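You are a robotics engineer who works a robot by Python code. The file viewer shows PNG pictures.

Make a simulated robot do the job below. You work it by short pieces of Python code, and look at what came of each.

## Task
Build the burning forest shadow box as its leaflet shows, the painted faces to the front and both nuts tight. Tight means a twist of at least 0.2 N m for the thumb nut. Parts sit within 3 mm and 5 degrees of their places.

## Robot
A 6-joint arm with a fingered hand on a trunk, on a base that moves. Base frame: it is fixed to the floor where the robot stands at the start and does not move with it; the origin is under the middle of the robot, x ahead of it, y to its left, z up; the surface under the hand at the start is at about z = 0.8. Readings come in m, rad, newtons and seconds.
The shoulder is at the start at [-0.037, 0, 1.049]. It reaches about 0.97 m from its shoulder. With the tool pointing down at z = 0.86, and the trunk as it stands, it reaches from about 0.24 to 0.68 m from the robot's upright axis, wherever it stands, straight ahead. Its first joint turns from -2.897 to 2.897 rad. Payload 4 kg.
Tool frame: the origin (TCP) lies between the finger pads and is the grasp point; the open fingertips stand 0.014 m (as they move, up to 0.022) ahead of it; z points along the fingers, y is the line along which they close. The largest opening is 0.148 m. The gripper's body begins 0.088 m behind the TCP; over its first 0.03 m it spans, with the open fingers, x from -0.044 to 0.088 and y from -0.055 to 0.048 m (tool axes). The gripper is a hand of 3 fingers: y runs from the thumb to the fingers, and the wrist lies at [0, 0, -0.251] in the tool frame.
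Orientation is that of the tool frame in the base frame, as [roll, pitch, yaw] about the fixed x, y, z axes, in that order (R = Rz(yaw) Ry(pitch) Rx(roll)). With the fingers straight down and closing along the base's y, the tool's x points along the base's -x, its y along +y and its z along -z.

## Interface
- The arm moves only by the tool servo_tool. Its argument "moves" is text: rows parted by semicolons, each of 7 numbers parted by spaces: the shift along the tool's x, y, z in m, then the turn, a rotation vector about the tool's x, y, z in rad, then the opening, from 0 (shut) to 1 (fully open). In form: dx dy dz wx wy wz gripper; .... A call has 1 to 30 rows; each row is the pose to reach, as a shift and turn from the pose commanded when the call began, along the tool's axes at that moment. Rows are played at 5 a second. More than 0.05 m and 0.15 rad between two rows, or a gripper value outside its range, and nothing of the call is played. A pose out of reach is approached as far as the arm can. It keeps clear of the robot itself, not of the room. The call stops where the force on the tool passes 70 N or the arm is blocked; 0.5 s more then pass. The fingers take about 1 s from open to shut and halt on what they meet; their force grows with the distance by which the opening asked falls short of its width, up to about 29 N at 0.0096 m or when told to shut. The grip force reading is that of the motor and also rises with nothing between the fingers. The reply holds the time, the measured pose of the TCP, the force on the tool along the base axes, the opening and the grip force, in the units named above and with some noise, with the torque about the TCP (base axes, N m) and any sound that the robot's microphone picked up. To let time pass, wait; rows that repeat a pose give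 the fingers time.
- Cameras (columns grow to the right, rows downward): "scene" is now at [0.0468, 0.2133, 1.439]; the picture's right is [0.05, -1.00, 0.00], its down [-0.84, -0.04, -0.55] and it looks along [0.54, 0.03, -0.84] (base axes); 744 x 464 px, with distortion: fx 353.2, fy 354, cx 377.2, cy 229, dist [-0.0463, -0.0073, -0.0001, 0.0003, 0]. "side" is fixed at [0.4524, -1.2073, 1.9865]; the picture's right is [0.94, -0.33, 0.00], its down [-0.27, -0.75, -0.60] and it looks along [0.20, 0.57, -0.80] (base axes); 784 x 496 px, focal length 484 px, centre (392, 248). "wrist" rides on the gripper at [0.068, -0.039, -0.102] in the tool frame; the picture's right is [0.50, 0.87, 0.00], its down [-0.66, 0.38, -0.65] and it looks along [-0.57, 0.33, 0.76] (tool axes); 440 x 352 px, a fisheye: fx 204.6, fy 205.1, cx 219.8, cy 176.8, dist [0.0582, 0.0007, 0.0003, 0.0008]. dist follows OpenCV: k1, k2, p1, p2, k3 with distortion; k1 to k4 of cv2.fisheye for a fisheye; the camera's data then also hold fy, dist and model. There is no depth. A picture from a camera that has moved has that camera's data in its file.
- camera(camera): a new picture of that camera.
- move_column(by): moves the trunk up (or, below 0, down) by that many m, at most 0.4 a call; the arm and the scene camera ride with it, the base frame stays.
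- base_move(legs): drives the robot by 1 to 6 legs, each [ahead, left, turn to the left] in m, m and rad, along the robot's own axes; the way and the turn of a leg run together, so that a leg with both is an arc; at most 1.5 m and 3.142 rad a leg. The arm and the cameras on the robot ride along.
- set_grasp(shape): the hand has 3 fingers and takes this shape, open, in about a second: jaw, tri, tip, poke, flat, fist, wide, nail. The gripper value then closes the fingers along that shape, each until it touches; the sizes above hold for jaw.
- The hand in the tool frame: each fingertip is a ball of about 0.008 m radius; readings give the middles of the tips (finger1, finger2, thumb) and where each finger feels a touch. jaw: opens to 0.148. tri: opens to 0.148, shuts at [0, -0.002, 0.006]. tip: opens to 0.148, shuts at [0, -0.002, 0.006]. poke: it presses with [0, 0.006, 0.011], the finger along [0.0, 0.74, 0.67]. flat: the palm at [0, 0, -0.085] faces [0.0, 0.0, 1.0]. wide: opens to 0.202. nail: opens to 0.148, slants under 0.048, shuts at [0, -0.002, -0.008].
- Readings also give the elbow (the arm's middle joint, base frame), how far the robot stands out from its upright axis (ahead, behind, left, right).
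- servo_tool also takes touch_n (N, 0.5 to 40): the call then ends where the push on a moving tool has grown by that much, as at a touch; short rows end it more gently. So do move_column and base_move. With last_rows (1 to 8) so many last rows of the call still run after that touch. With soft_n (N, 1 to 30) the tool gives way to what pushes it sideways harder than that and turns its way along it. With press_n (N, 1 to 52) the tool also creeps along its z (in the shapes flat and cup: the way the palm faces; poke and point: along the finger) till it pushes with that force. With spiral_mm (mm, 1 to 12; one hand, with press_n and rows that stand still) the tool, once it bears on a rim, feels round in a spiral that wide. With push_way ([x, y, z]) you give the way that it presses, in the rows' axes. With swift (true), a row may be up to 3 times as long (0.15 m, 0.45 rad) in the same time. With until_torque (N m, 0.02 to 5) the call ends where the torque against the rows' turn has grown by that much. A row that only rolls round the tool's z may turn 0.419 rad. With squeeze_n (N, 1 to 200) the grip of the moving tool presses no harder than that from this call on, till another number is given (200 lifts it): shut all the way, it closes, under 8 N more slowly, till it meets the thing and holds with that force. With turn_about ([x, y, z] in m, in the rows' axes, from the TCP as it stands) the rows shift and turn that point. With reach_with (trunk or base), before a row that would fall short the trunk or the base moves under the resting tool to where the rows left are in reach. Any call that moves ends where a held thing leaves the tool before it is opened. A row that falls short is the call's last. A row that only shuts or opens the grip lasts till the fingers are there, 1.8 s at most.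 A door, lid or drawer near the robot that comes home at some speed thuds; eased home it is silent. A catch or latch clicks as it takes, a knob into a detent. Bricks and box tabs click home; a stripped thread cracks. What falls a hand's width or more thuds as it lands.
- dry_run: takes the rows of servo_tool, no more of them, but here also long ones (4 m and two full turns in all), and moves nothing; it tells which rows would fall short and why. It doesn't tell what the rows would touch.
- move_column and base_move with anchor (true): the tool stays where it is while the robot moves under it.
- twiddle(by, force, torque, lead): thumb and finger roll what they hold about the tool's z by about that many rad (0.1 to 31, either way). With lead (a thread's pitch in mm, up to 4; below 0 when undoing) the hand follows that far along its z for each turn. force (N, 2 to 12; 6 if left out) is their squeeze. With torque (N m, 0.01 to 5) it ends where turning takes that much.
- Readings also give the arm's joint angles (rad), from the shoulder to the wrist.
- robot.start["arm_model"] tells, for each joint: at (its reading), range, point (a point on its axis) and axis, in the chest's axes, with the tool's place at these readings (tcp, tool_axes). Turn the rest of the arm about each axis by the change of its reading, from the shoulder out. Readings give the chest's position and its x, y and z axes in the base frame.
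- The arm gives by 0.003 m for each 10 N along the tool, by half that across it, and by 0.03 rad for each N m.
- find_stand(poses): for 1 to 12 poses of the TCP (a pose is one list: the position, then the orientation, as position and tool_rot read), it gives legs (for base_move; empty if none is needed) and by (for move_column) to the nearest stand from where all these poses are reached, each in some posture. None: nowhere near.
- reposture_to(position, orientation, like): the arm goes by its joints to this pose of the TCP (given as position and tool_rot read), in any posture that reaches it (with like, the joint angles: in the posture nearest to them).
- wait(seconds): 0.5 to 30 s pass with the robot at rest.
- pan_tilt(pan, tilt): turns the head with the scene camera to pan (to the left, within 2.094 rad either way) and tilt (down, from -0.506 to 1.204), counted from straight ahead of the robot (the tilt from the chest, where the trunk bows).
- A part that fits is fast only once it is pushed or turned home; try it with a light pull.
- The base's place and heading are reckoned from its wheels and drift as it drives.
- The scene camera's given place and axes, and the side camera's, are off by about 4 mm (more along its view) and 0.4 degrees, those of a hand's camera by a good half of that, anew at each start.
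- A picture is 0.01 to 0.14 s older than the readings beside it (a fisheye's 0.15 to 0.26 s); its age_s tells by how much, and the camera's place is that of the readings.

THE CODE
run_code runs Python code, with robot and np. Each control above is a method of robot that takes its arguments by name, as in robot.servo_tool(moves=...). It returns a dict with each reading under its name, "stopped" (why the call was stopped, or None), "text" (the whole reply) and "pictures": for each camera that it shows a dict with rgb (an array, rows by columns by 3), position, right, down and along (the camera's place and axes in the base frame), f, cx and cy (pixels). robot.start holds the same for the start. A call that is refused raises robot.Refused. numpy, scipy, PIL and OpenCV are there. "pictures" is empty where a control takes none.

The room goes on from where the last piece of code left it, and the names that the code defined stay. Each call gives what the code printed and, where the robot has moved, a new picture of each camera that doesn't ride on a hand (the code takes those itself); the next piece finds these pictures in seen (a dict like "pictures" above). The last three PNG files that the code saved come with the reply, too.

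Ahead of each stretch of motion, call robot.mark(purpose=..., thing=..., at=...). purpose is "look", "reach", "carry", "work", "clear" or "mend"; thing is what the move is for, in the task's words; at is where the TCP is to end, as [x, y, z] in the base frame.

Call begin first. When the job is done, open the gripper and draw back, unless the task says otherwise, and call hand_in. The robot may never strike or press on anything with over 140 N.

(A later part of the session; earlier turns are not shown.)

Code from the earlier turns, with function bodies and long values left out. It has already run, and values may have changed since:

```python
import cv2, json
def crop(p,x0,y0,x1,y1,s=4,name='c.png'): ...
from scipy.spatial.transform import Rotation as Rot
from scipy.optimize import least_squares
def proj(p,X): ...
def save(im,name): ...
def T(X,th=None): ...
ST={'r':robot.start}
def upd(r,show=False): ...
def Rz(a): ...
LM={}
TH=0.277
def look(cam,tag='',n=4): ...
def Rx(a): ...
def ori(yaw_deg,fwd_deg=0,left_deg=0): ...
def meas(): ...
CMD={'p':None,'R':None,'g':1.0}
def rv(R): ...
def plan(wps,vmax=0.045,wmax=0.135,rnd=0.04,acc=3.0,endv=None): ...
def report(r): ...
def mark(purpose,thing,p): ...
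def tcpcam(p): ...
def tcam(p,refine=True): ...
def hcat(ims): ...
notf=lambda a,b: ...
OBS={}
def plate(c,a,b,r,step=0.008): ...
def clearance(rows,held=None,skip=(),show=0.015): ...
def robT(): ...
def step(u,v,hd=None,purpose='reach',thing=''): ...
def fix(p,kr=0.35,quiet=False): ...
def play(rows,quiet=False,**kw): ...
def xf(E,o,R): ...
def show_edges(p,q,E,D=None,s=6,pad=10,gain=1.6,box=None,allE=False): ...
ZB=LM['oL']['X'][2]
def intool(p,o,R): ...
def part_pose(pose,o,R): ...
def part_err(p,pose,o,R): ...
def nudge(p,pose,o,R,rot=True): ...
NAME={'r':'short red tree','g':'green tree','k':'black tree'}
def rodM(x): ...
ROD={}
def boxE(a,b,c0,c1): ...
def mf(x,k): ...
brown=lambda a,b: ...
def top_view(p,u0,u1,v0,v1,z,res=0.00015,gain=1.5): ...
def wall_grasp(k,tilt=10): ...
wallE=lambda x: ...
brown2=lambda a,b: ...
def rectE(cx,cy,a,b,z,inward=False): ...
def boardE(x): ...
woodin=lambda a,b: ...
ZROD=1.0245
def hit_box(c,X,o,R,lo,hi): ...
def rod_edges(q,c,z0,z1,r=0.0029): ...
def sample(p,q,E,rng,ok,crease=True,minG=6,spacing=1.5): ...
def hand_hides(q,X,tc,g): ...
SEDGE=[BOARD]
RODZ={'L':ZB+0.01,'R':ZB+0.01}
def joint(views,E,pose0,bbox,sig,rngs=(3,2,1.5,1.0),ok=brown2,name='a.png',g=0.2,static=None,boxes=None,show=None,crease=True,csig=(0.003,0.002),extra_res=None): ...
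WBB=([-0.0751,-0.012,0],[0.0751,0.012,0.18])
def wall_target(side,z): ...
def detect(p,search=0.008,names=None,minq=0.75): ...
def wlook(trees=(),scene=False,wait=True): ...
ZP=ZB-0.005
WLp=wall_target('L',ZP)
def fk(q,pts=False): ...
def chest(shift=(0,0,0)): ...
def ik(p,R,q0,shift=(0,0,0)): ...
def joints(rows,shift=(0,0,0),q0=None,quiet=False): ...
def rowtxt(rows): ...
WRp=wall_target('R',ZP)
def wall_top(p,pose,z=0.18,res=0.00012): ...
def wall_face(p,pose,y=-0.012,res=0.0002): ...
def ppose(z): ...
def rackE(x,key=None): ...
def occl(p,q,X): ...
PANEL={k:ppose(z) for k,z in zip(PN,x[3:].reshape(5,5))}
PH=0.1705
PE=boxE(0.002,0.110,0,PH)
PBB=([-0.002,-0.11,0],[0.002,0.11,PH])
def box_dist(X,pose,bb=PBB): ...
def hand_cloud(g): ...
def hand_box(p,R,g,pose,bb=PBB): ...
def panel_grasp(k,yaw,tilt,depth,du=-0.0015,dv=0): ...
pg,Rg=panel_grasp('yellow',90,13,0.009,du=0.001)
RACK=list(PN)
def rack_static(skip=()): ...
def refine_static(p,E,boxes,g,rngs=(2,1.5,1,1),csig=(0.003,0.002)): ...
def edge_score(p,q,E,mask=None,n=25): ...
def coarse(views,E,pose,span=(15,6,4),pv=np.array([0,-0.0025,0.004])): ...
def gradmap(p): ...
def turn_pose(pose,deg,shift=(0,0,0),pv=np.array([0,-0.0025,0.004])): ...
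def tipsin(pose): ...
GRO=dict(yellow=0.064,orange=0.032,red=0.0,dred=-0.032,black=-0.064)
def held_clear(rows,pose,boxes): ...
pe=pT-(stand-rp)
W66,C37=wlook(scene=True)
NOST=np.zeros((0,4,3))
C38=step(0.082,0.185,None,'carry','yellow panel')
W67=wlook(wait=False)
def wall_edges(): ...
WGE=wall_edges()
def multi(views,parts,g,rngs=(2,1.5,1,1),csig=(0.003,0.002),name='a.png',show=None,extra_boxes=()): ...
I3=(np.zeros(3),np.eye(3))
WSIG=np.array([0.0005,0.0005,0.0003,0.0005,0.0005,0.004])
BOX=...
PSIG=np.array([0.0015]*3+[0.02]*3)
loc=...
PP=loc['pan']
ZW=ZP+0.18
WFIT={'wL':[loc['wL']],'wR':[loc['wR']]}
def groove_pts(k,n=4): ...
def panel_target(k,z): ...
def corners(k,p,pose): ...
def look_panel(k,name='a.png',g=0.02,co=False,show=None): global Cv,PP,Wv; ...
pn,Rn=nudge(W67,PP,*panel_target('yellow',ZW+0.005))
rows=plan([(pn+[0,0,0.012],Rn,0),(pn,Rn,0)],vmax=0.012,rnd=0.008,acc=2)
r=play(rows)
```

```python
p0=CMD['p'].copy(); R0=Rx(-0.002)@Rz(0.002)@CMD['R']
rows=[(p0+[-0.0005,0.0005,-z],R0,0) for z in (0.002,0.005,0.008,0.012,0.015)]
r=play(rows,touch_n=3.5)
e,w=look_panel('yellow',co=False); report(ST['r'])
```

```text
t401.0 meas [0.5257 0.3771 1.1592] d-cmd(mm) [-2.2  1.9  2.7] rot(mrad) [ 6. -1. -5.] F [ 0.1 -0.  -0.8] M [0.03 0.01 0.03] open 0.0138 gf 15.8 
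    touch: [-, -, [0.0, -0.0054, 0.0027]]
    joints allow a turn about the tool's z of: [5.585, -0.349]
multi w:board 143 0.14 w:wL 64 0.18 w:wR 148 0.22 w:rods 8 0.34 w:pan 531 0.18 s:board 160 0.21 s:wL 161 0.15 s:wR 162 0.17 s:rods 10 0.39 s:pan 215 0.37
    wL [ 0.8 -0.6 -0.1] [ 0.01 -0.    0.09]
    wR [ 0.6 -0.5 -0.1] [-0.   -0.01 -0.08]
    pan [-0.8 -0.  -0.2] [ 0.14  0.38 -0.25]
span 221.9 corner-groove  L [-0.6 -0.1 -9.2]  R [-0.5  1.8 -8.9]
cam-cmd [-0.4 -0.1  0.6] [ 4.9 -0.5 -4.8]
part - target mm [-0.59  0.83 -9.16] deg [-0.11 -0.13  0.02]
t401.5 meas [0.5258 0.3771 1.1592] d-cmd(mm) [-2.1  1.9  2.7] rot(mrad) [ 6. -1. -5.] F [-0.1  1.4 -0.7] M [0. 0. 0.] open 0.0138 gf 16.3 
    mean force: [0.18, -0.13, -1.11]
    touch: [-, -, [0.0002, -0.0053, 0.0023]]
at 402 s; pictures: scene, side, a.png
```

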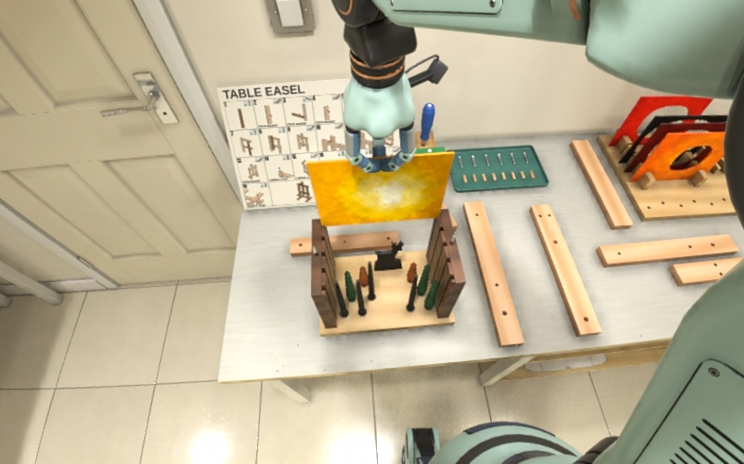

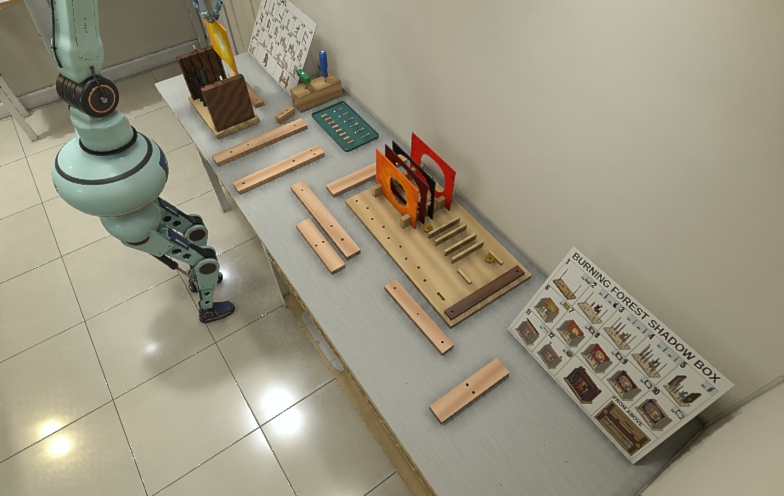

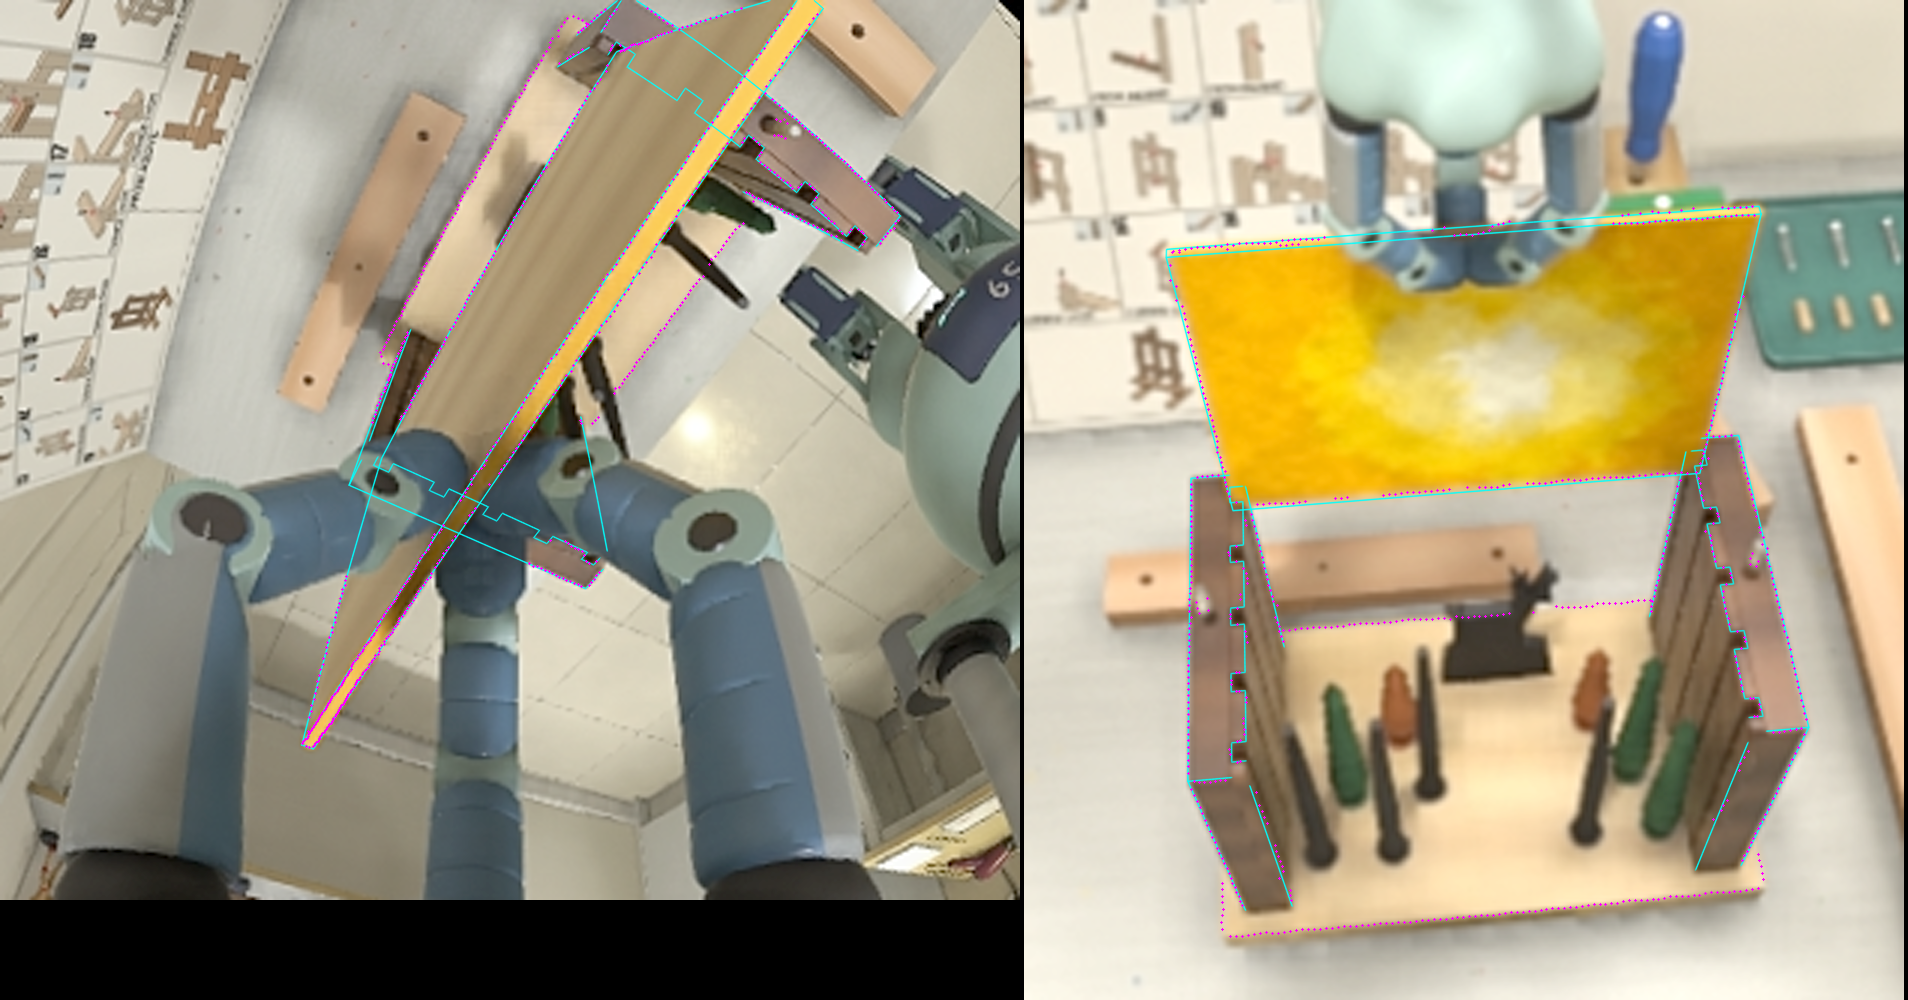

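```python
p0=CMD['p'].copy(); m0=meas()[0].copy(); dz=ZW-0.0092-ZB
mark('carry','yellow panel',p0-[0,0,dz])
rows=plan([(p0+[0.0006,-0.0007,-0.02],None,0),(p0+[0.0008,-0.0008,-dz+0.004],None,0)],vmax=0.012,acc=1.5,rnd=0.005)+[(p0+[0.0008,-0.0008,-dz+z],CMD['R'],0) for z in (0.002,0,-0.0015)]
r=play(rows,touch_n=7); print('descent',((meas()[0]-m0)*1000).round(1),dz)
e,w=look_panel('yellow'); report(ST['r']); print('above board',(e[2]+ZW-ZB)*1000); tipsin(PP)
```

```text
t408.9 meas [0.5255 0.3771 0.9922] d-cmd(mm) [-3.2  2.8  3. ] rot(mrad) [ 4. -3. -5.] F [-0.6  1.6  5.1] M [-0.02 -0.    0.03] open 0.0137 gf 15.8 
    touch: [-, -, [-0.0005, -0.0056, 0.0028]]
    joints allow a turn about the tool's z of: [5.585, -0.349]
descent [  -0.3    0.1 -167. ] 0.16579999999999995
multi w:board 137 0.23 w:wL 196 0.16 w:wR 200 0.12 w:rods 14 0.50 w:pan 420 0.18 s:board 103 0.25 s:wL 150 0.16 s:wR 146 0.19 s:rods 11 0.54 s:pan 113 0.20
    wL [ 1.  -1.  -0.1] [0.01 0.01 0.05]
    wR [ 0.4 -0.5  0.1] [ 0.01 -0.01  0.18]
    pan [ 0.  -0.3 -0.8] [-0.23 -0.26  0.21]
span 221.8 corner-groove  L [   0.5    0.2 -175.1]  R [   0.6    2.  -175.4]
cam-cmd [-0.   0.6  0.9] [ 2.9 -2.4 -1.7]
part - target mm [   0.55    1.14 -175.32] deg [ 0.05 -0.02  0.02]
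t409.4 meas [0.5255 0.3771 0.9922] d-cmd(mm) [-3.2  2.8  3. ] rot(mrad) [ 4. -3. -5.] F [0.7 1.5 4.1] M [-0.03 -0.    0.01] open 0.0137 gf 15.7 
    mean force: [-0.41, 1.5, 4.58]
    touch: [-, -, [0.0007, -0.0054, 0.0032]]
above board -0.32067803471325096
tips in panel frame [[-6.4, -6.5, -6.6], [-7.8, 4.0, -7.0], [7.4, -0.4, -8.7]]
at 409 s; pictures: scene, side, a.png
```

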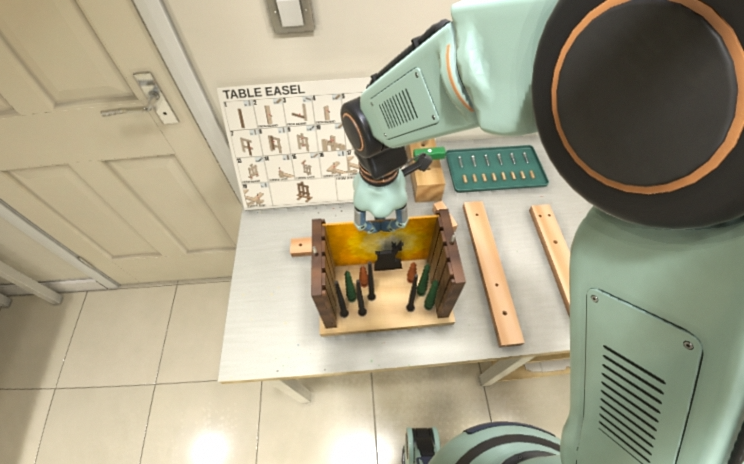

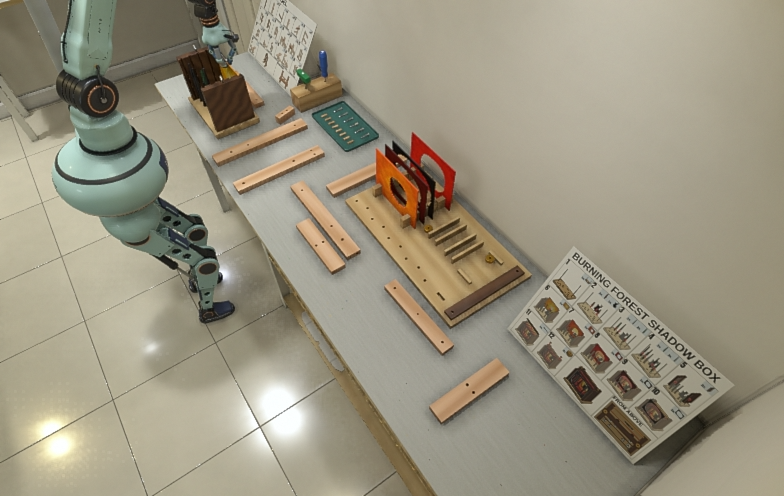

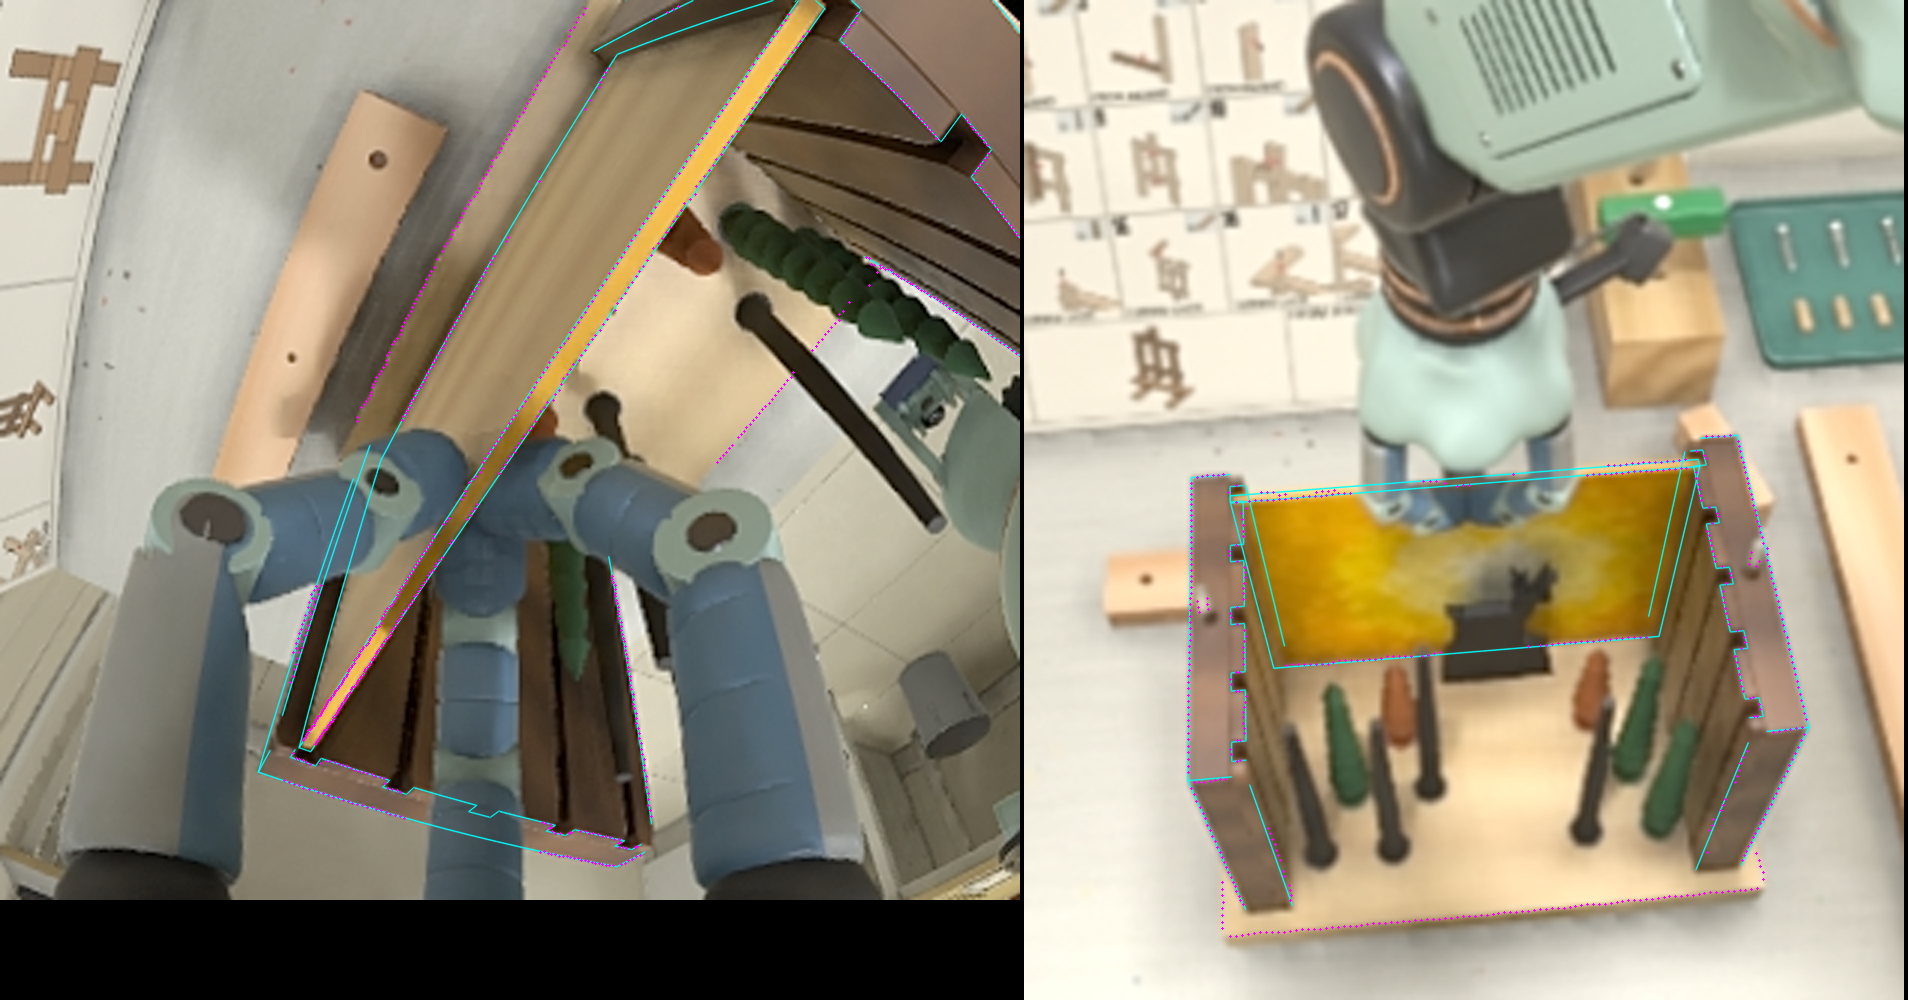

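```python
def seated(k):
    po=panel_target(k,ZB); BOX[k]=dict(E=PE[[i for i in range(len(PE)) if min(PE[i,0,2],PE[i,1,2])>0.1 and abs(PE[i,0,1]-PE[i,1,1])>0.1]]*np.array([1,1,1])[None,None],pose=po,sig=np.array([0.0007,0.0001,0.0004,0.001,0.0005,0.003]),bb=PBB)
    E=BOX[k]['E'].copy(); E[:,:2,1]*=0.93; BOX[k]['E']=E
    OBS['in_'+k]=plate(po[0]+[0,0,PH/2],po[1][:,1]*0.108,[0,0,PH/2-0.002],0.002,0.005)
seated('yellow')
fix(Wv,kr=1.0); CMD['p']=CMD['p']-[0,0,0.0012]
p0=CMD['p'].copy()+[0,0,0.0012]; R0=CMD['R'].copy(); rp=robT()[0]
seq=[(p0,R0,0.15)]
c0=dict(CMD); CMD['p'],CMD['R'],CMD['g']=seq[-1]
up=plan([(p0+[0,0,0.06],R0,0.15),(np.array([0.55,0.27,1.11]),ori(45,0),0.15),(np.array([0.55,rp[1]-0.15,1.11]),ori(-20,0),0.15)],vmax=0.045,wmax=0.145,acc=2.5,rnd=0.04)
CMD.update(c0); rows=seq+up
clearance(rows,show=0.04); ok,Qs=joints(rows); print(len(rows))
for dep in (0.009,0.011,0.013):
    p,R=panel_grasp('orange',-90,0,dep,du=-0.002); print(dep,[hand_box(p,R,0.15,PANEL[k]) for k in ('orange','dred')])
if ok:
    mark('clear','yellow panel',rows[-1][0]); r=play(rows)
    C39=look('scene'); crop(C39,290,190,490,345,5,'a.png')
```

```text
cam-cmd [-0.   0.6  0.9] [ 2.9 -2.4 -1.7] tcp [0.5286 0.3749 0.9902]
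clear: {'deerB': ('36', 'f1', '1/18'), 'in_yellow': ('-0', 'f2', '2/18')}
joints end [ 0.2   0.28  0.    1.66  0.02  1.1  -1.56] margins [2.34 1.66 0.68 2.74 0.91 0.34] err 0.0000 max step 0.09
18
0.009 [(np.float64(1.2), 'f12'), (np.float64(6.4), 'f11')]
0.011 [(np.float64(1.2), 'f12'), (np.float64(5.1), 'f11')]
0.013 [(np.float64(1.2), 'f12'), (np.float64(3.9), 'f11')]
t413.5 meas [0.5471 0.0474 1.1122] d-cmd(mm) [-2.9  1.5  2.2] rot(mrad) [-3.  4. -0.] F [-1.6 -0.5  0.1] M [-0.05  0.02 -0.01] open 0.0221 gf 0.0 
    joints allow a turn about the tool's z of: [4.538, -1.396]
at 413 s; pictures: scene, side, a.png
```

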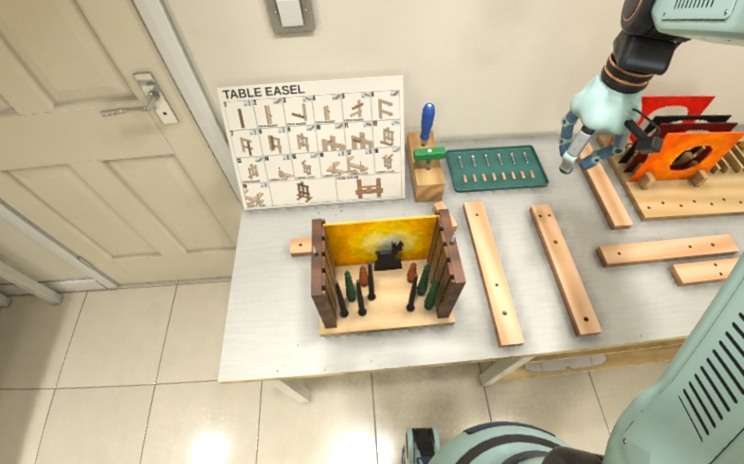

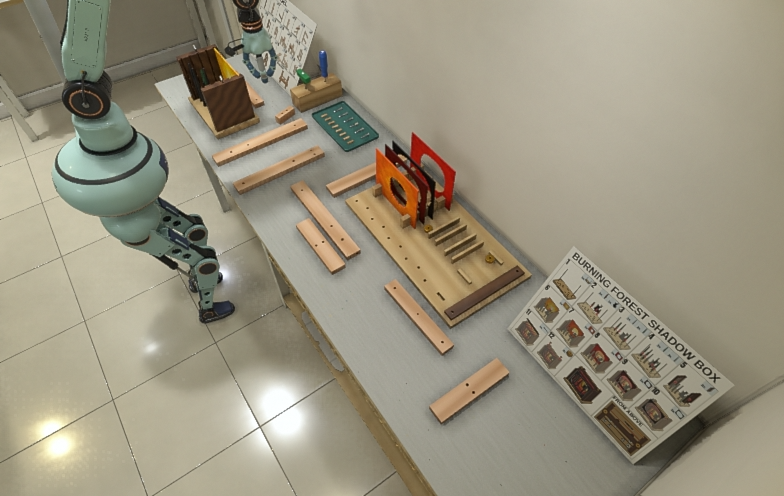

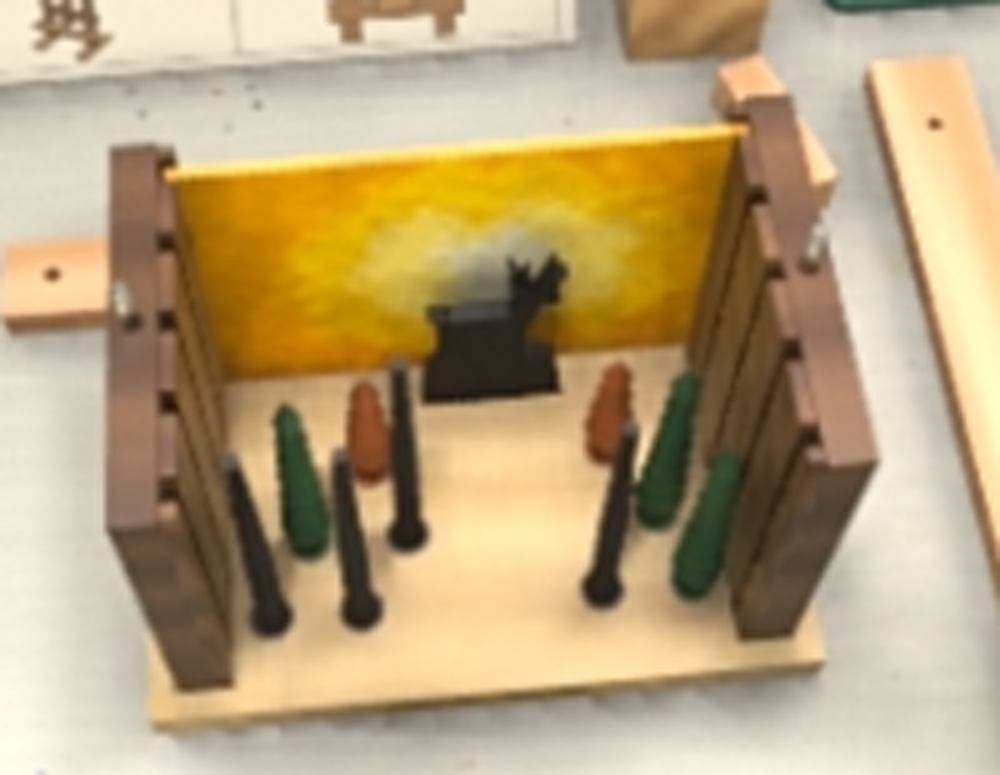

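```python
def goto_panel(k,stand,tilt,depth,du,g,hd=-0.09,drivefirst=True):
    global Wv,Cv,pg,Rg
    if drivefirst: step(stand[0],stand[1],TH+hd,'reach',NAME[k])
    pg,Rg=panel_grasp(k,-90,tilt,depth,du=du); pre=pg+[0,0,depth+0.02]
    CMD['p']=meas()[0]+[0.001,0,0]
    rows=plan([(pre+[-0.03,0,0.035],Rg,g),(pre,Rg,g)],vmax=0.045,wmax=0.145,rnd=0.03,acc=3)
    ok,Qs=joints(rows); print('elbow',Qs[:,3].min().round(2)); clearance(rows)
    if not ok: return False
    mark('reach',NAME[k],pg); r=play(rows)
    Wv,Cv=wlook(scene=True); refine_static(Wv,*rack_static(('black',)),g)
    a,Rt=tcpcam(Wv); print('cam-cmd',((a-CMD['p'])*1000).round(1),(rv(Rt@CMD['R'].T)*1000).round(1))
    save(show_edges(Wv,tcam(Wv),np.concatenate([xf(PE,*PANEL[j]) for j in RACK]),None,s=4,box=(0,0,440,300),gain=1.3),'a.png')
    return True
NAME=dict(yellow='yellow panel',orange='orange panel',red='red panel',dred='dark red panel',black='black panel')
goto_panel('orange',(0.085,-0.27),0.5,0.012,-0.0015,0.16)
```

```text
drive [ 0.043 -0.464] 0.039 stopped None [0.1418, -0.2251, 0.131] clock 418.3
stand 12 [-0.0011 -0.0186  0.0717] n 26 med 0.14 max 0.39 robot uv [ 0.0867 -0.267 ] hd -0.0743
t418.9 meas [ 0.5473 -0.3954  1.1122] d-cmd(mm) [-4.3 -3.6  2.2] rot(mrad) [-7.  4. -8.] F [ 0.6  0.2 -0.7] M [-0.01 -0.01 -0.03] open 0.0221 gf 0.2 
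    mean force: [-0.01, 0.13, -0.17]
joints end [ 0.17  0.88  0.    0.89  0.02  1.26 -0.24] margins [2.66 1.18 0.86 2.84 0.74 1.47] err 0.0000 max step 0.14
elbow 0.89
clear: {'orange': ('14', 'f1', '13/13')}
t421.9 meas [ 0.7222 -0.4313  1.0144] d-cmd(mm) [-1.6 -3.1  1.2] rot(mrad) [-5.  6. -9.] F [ 0.5 -0.7 -0.2] M [ 0.02 -0.01 -0.01] open 0.0235 gf 0.1 
    joints allow a turn about the tool's z of: [3.142, -2.618]
static n 928 med 0.16 dp [ 0.6 -1.4  1.7  0.1  2.4  0.7]
cam-cmd [ 0.2 -1.7 -0.2] [-5.3  4.5 -7.9]
at 422 s; pictures: scene, side, a.png
```

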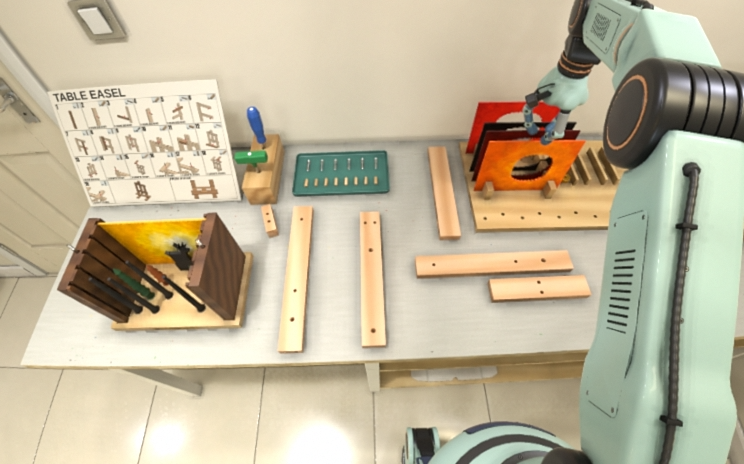

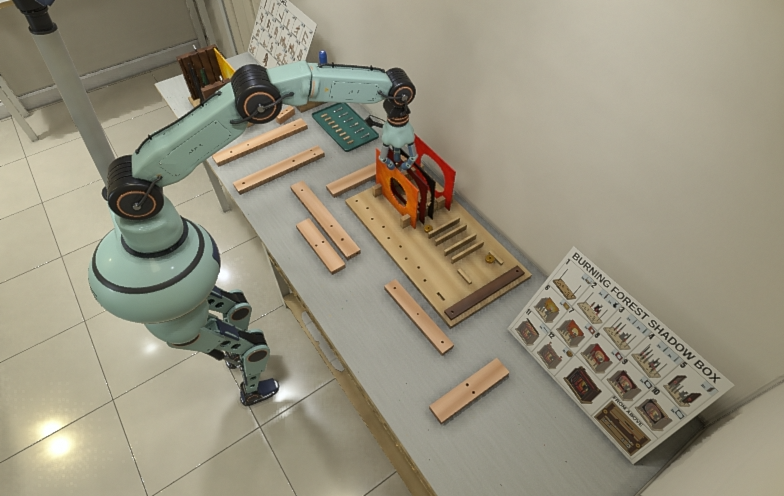

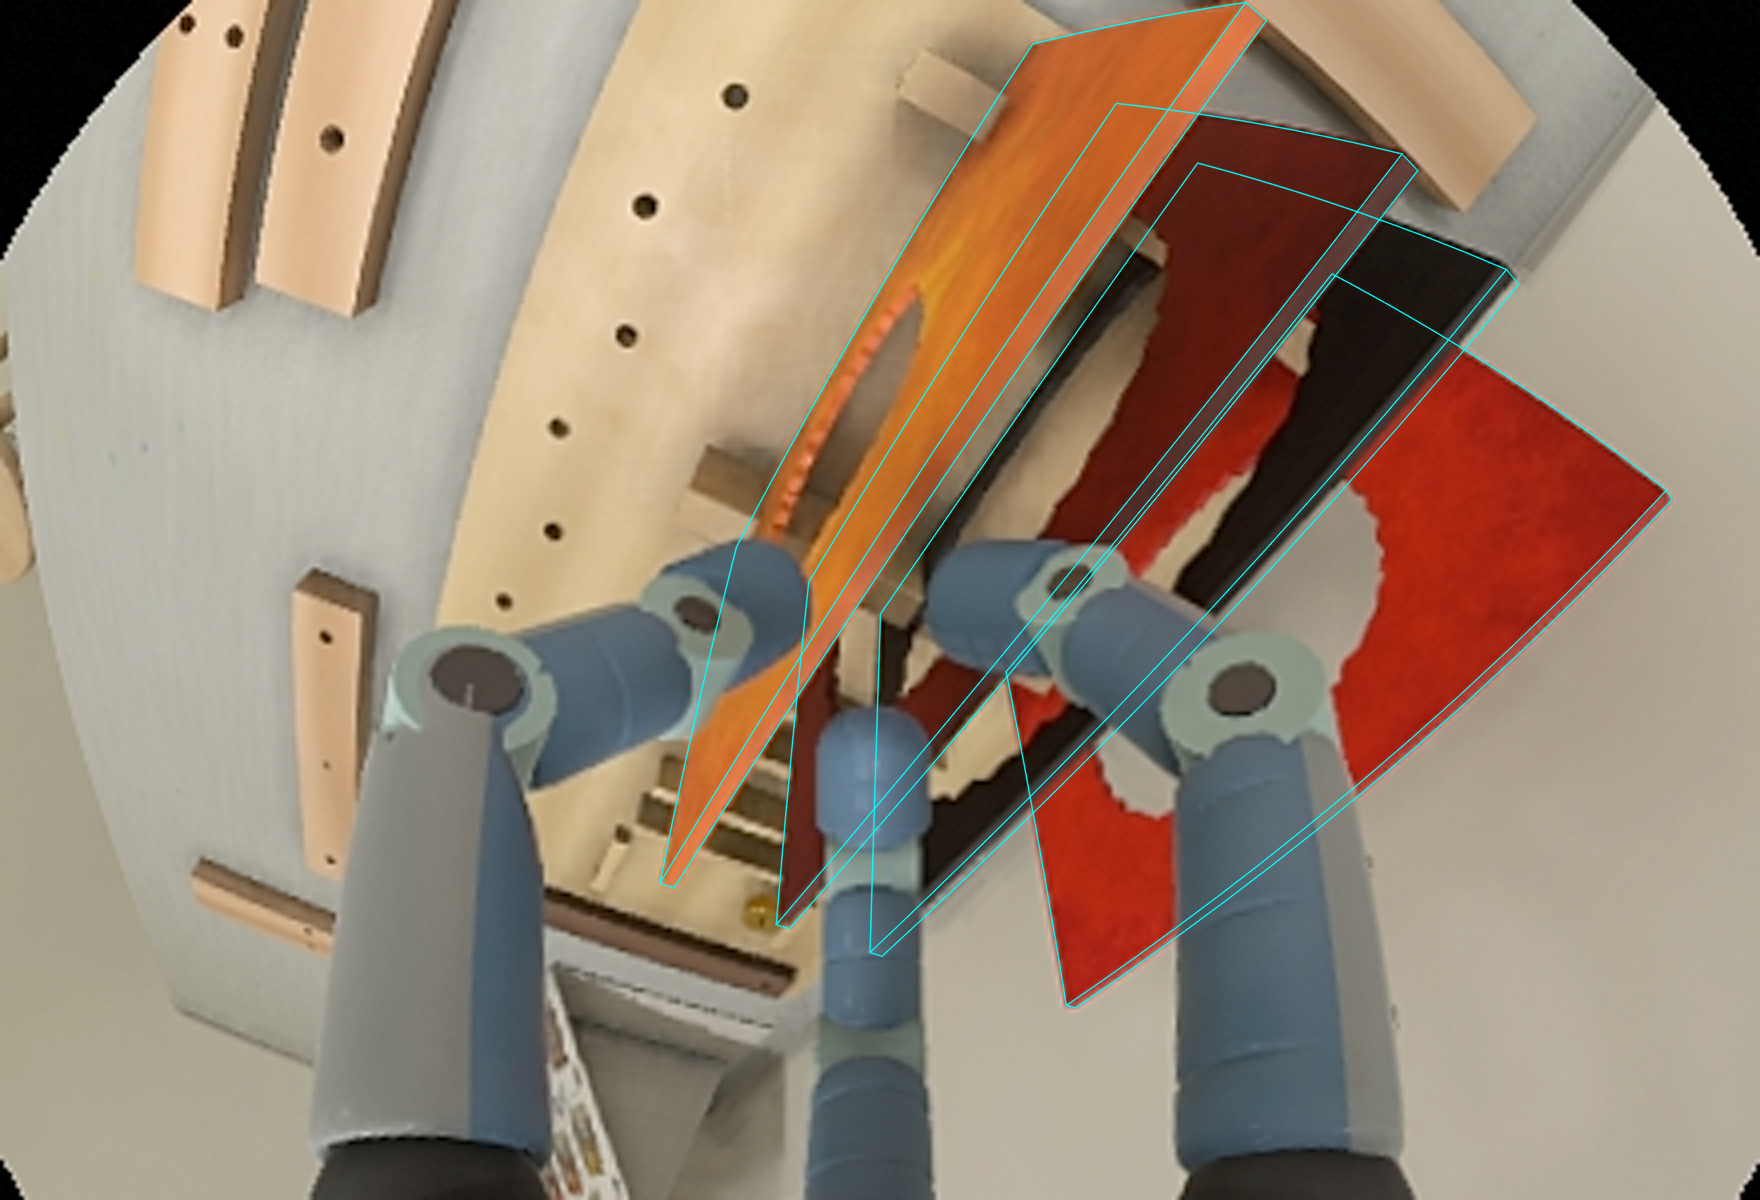

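```python
def grab_panel(k,tilt,depth,du,g):
    global PP,Wv,pg
    fix(Wv,kr=0.5,quiet=True); pg,Rg=panel_grasp(k,-90,tilt,depth,du=du); Rc=CMD['eR'].T@Rg
    rows=[(pg+[0,0,z],Rc,g) for z in (0.026,0.018,0.010,0.004,0.001,0)]+[(pg,Rc,0)]
    r=play(rows,squeeze_n=16)
    if r['grip_force']<12: r=upd(robot.wait(seconds=0.5))
    Wv=wlook(); report(ST['r'])
    refine_static(Wv,*rack_static((k,)),0.02) if len(RACK)>1 else None
    P_=intool(Wv,*PANEL[k]); P_=coarse([Wv],PE,P_,span=(3,2,1))
    PP=joint([Wv],PE,P_,PBB,np.array([0.002]*3+[0.02]*3),rngs=(1.5,1,1),g=0.02,static=NOST,boxes=[],show=[((60,0,400,300),3)])
    part_err(Wv,PP,*PANEL[k]); tipsin(PP); print(ST['r']['fingertips'])
grab_panel('orange',0.5,0.012,-0.0007,0.16)
```

```text
t425.0 meas [ 0.7218 -0.4295  0.9823] d-cmd(mm) [-2.8 -1.4  1.1] rot(mrad) [ 0. -1. -3.] F [ 0.2 -0.6 -0.4] M [ 0.01  0.02 -0.01] open 0.0026 gf 16.0 
    touch: [[0.0038, 0.0006, 0.0048], [-0.0029, 0.001, 0.0053], [-0.0003, -0.006, 0.0064]]
    joints allow a turn about the tool's z of: [3.142, -2.618]
t425.5 meas [ 0.7217 -0.4295  0.982 ] d-cmd(mm) [-2.9 -1.4  0.8] rot(mrad) [ 0. -1. -3.] F [-0.3  0.2  0.1] M [0.04 0.04 0.  ] open 0.0031 gf 15.7 
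    mean force: [-0.76, -0.04, 0.21]
    touch: [-, -, [-0.0004, -0.005, 0.0057]]
static n 524 med 0.19 dp [ 0.7 -0.5 -0.3  0.4  0.8  0.2]
coarse [-0.7  0.  -0.3 -0.5 -0.2 -0.5] score 833 from 823
joint [('wp', 530, 0.1)] in-hand change [0.1 0.2 0.4] [ 0.56  0.13 -0.11] sd [0.26 0.36 0.74]
part - target mm [ 0.27 -0.22  1.09] deg [-0.08  0.01 -0.04]
tips in panel frame [[6.1, 6.6, -11.9], [6.6, -4.0, -11.6], [-8.5, 2.1, -12.8]]
[[0.005, 0.0039, 0.0051], [-0.0056, 0.0044, 0.0047], [0.0005, -0.0107, 0.0056]]
at 425 s; pictures: scene, side, a.png
```

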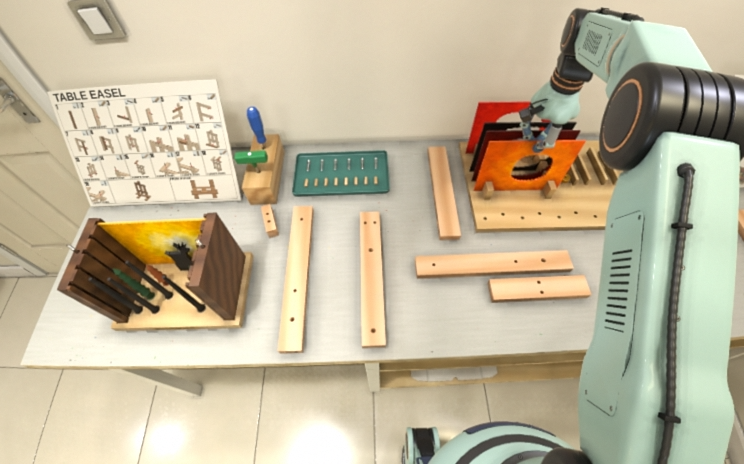

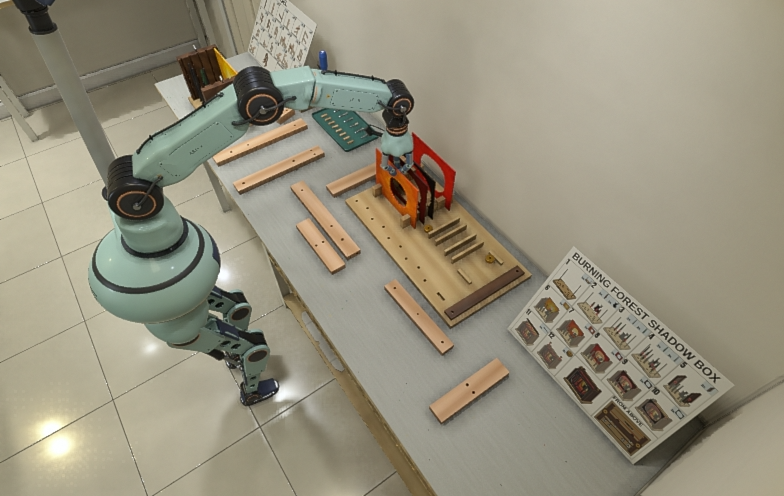

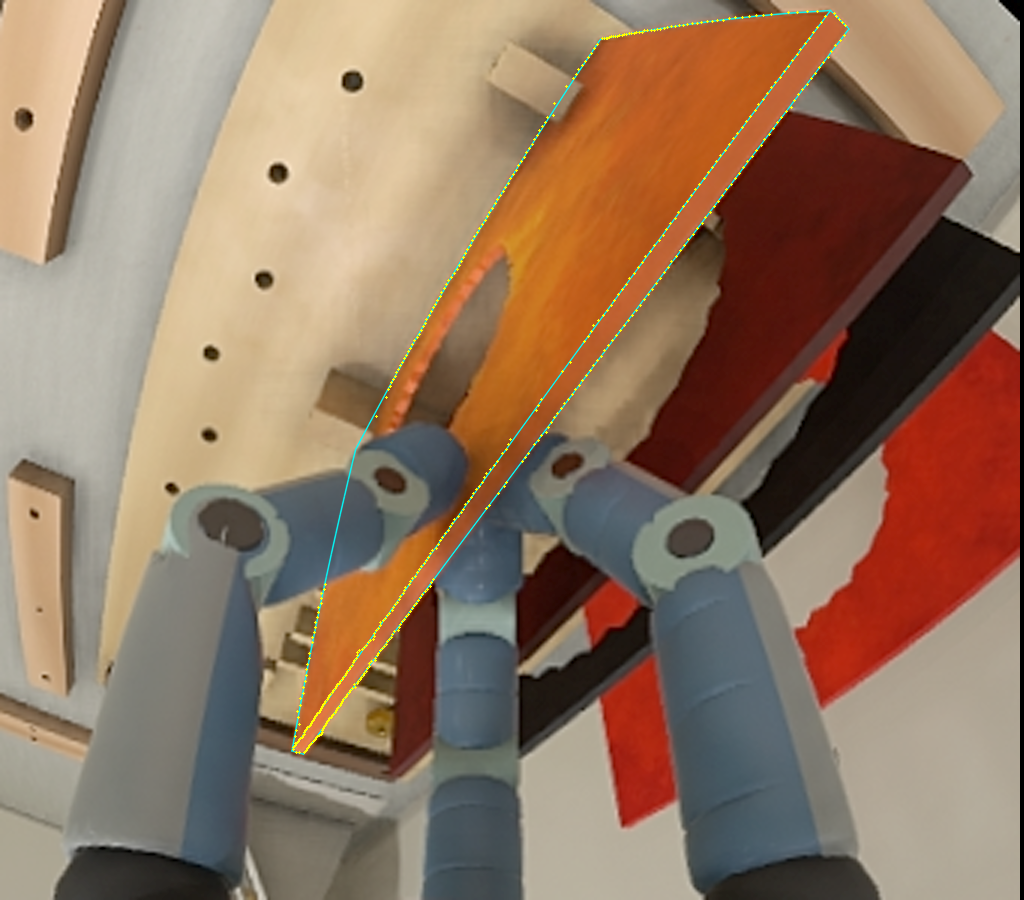

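```python
def carry_out(k,mids,stand=(0.085,0.195),vmax=0.034,go=True):
    global PP,Wv,Cv
    if k in RACK: RACK.remove(k); OBS.pop(k); fix(Wv,kr=0.5,quiet=True)
    rp=robT()[0]; pT,RT_=part_pose(PP,*panel_target(k,1.045)); pe=pT-(np.r_[stand,0]-rp)
    rows=plan(mids(CMD['p'].copy(),CMD['R'].copy())+[(pe,RT_,0)],vmax=vmax,rnd=0.03,acc=6)
    ok,Qs=joints(rows); print('elbow',Qs[:,3].min().round(2)); print(np.array([p for p,R,g in rows[:8]]).round(3).T)
    held_clear(rows,PP,{j:(PANEL[j],PBB) for j in RACK})
    if not(ok and go): return
    mark('carry',NAME[k],pe); r=play(rows)
    Wv,Cv=wlook(scene=True); report(ST['r'])
    PP=coarse([Wv,Cv],PE,PP,span=(10,5,4))
    PP=joint([Wv,Cv],PE,PP,PBB,np.array([0.002]*3+[0.02]*3),rngs=(1.5,1,1),g=0.02,static=NOST,boxes=[],show=[((60,0,400,300),3),((270,60,500,330),3)])
    tipsin(PP); print(PP); part_err(Wv,PP,*panel_target(k,1.045))
carry_out('orange',lambda p0,R0:[(p0+[0,0,0.085],R0,0),(p0+[-0.09,0.05,0.17],R0,0)])
```

```text
joints end [-0.5   0.12  0.    1.61 -0.06  1.29  0.43] margins [2.36 1.16 0.82 2.8  0.65 2.57] err 0.0000 max step 0.12
elbow 0.86
[[ 0.724  0.724  0.724  0.724  0.719  0.7    0.678  0.655]
 [-0.427 -0.427 -0.427 -0.427 -0.423 -0.413 -0.401 -0.388]
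 [ 0.987  0.999  1.016  1.039  1.065  1.089  1.11   1.131]]
dred [29, 30, 30, 30, 37, 55, 78, 102, 122, 138, 152, 166, 180, 194, 209, 226, 244, 260, 272, 281, 285]
black [59, 59, 59, 60, 66, 85, 108, 131, 152, 168, 181, 195, 209, 223, 238, 255, 272, 287, 299, 307, 312]
red [132, 132, 132, 133, 139, 158, 181, 204, 225, 240, 254, 268, 282, 296, 310, 326, 342, 356, 367, 375, 379]
t430.0 meas [ 0.5025 -0.0881  1.2071] d-cmd(mm) [ 0.1 -1.8 -1.5] rot(mrad) [-1.  4.  0.] F [ 0.1  0.2 -1.5] M [ 0.01 -0.02  0.02] open 0.0031 gf 15.6 
    touch: [-, -, [0.0003, -0.0047, 0.0061]]
    joints allow a turn about the tool's z of: [2.443, -3.316]
t430.5 meas [ 0.5027 -0.0883  1.2071] d-cmd(mm) [ 0.3 -2.1 -1.5] rot(mrad) [-0.  4.  0.] F [ 0.1 -0.7 -0.8] M [-0.01  0.04  0.01] open 0.0031 gf 16.1 
    mean force: [-0.06, -0.09, -0.48]
    touch: [-, -, [0.0001, -0.0045, 0.0063]]
coarse [-2.2  0.2 -1.1  0.   0.   0. ] score 1678 from 1414
joint [('wp', 544, 0.09), ('sp', 315, 0.27)] in-hand change [0.2 0.  0. ] [-0.74  0.35 -0.06] sd [0.4  0.24 0.54]
tips in panel frame [[6.0, 6.5, -12.1], [6.6, -4.1, -11.9], [-8.5, 1.9, -12.3]]
(array([-0.0045,  0.0014,  0.1635]), array([[-0.0033,  0.9998,  0.0191],
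       [ 0.9997,  0.0037, -0.0224],
       [-0.0225,  0.019 , -0.9996]]))
part - target mm [   9.71 -463.98   -4.96] deg [-0.84 -2.89 -0.15]
at 431 s; pictures: scene, side, a.png
```

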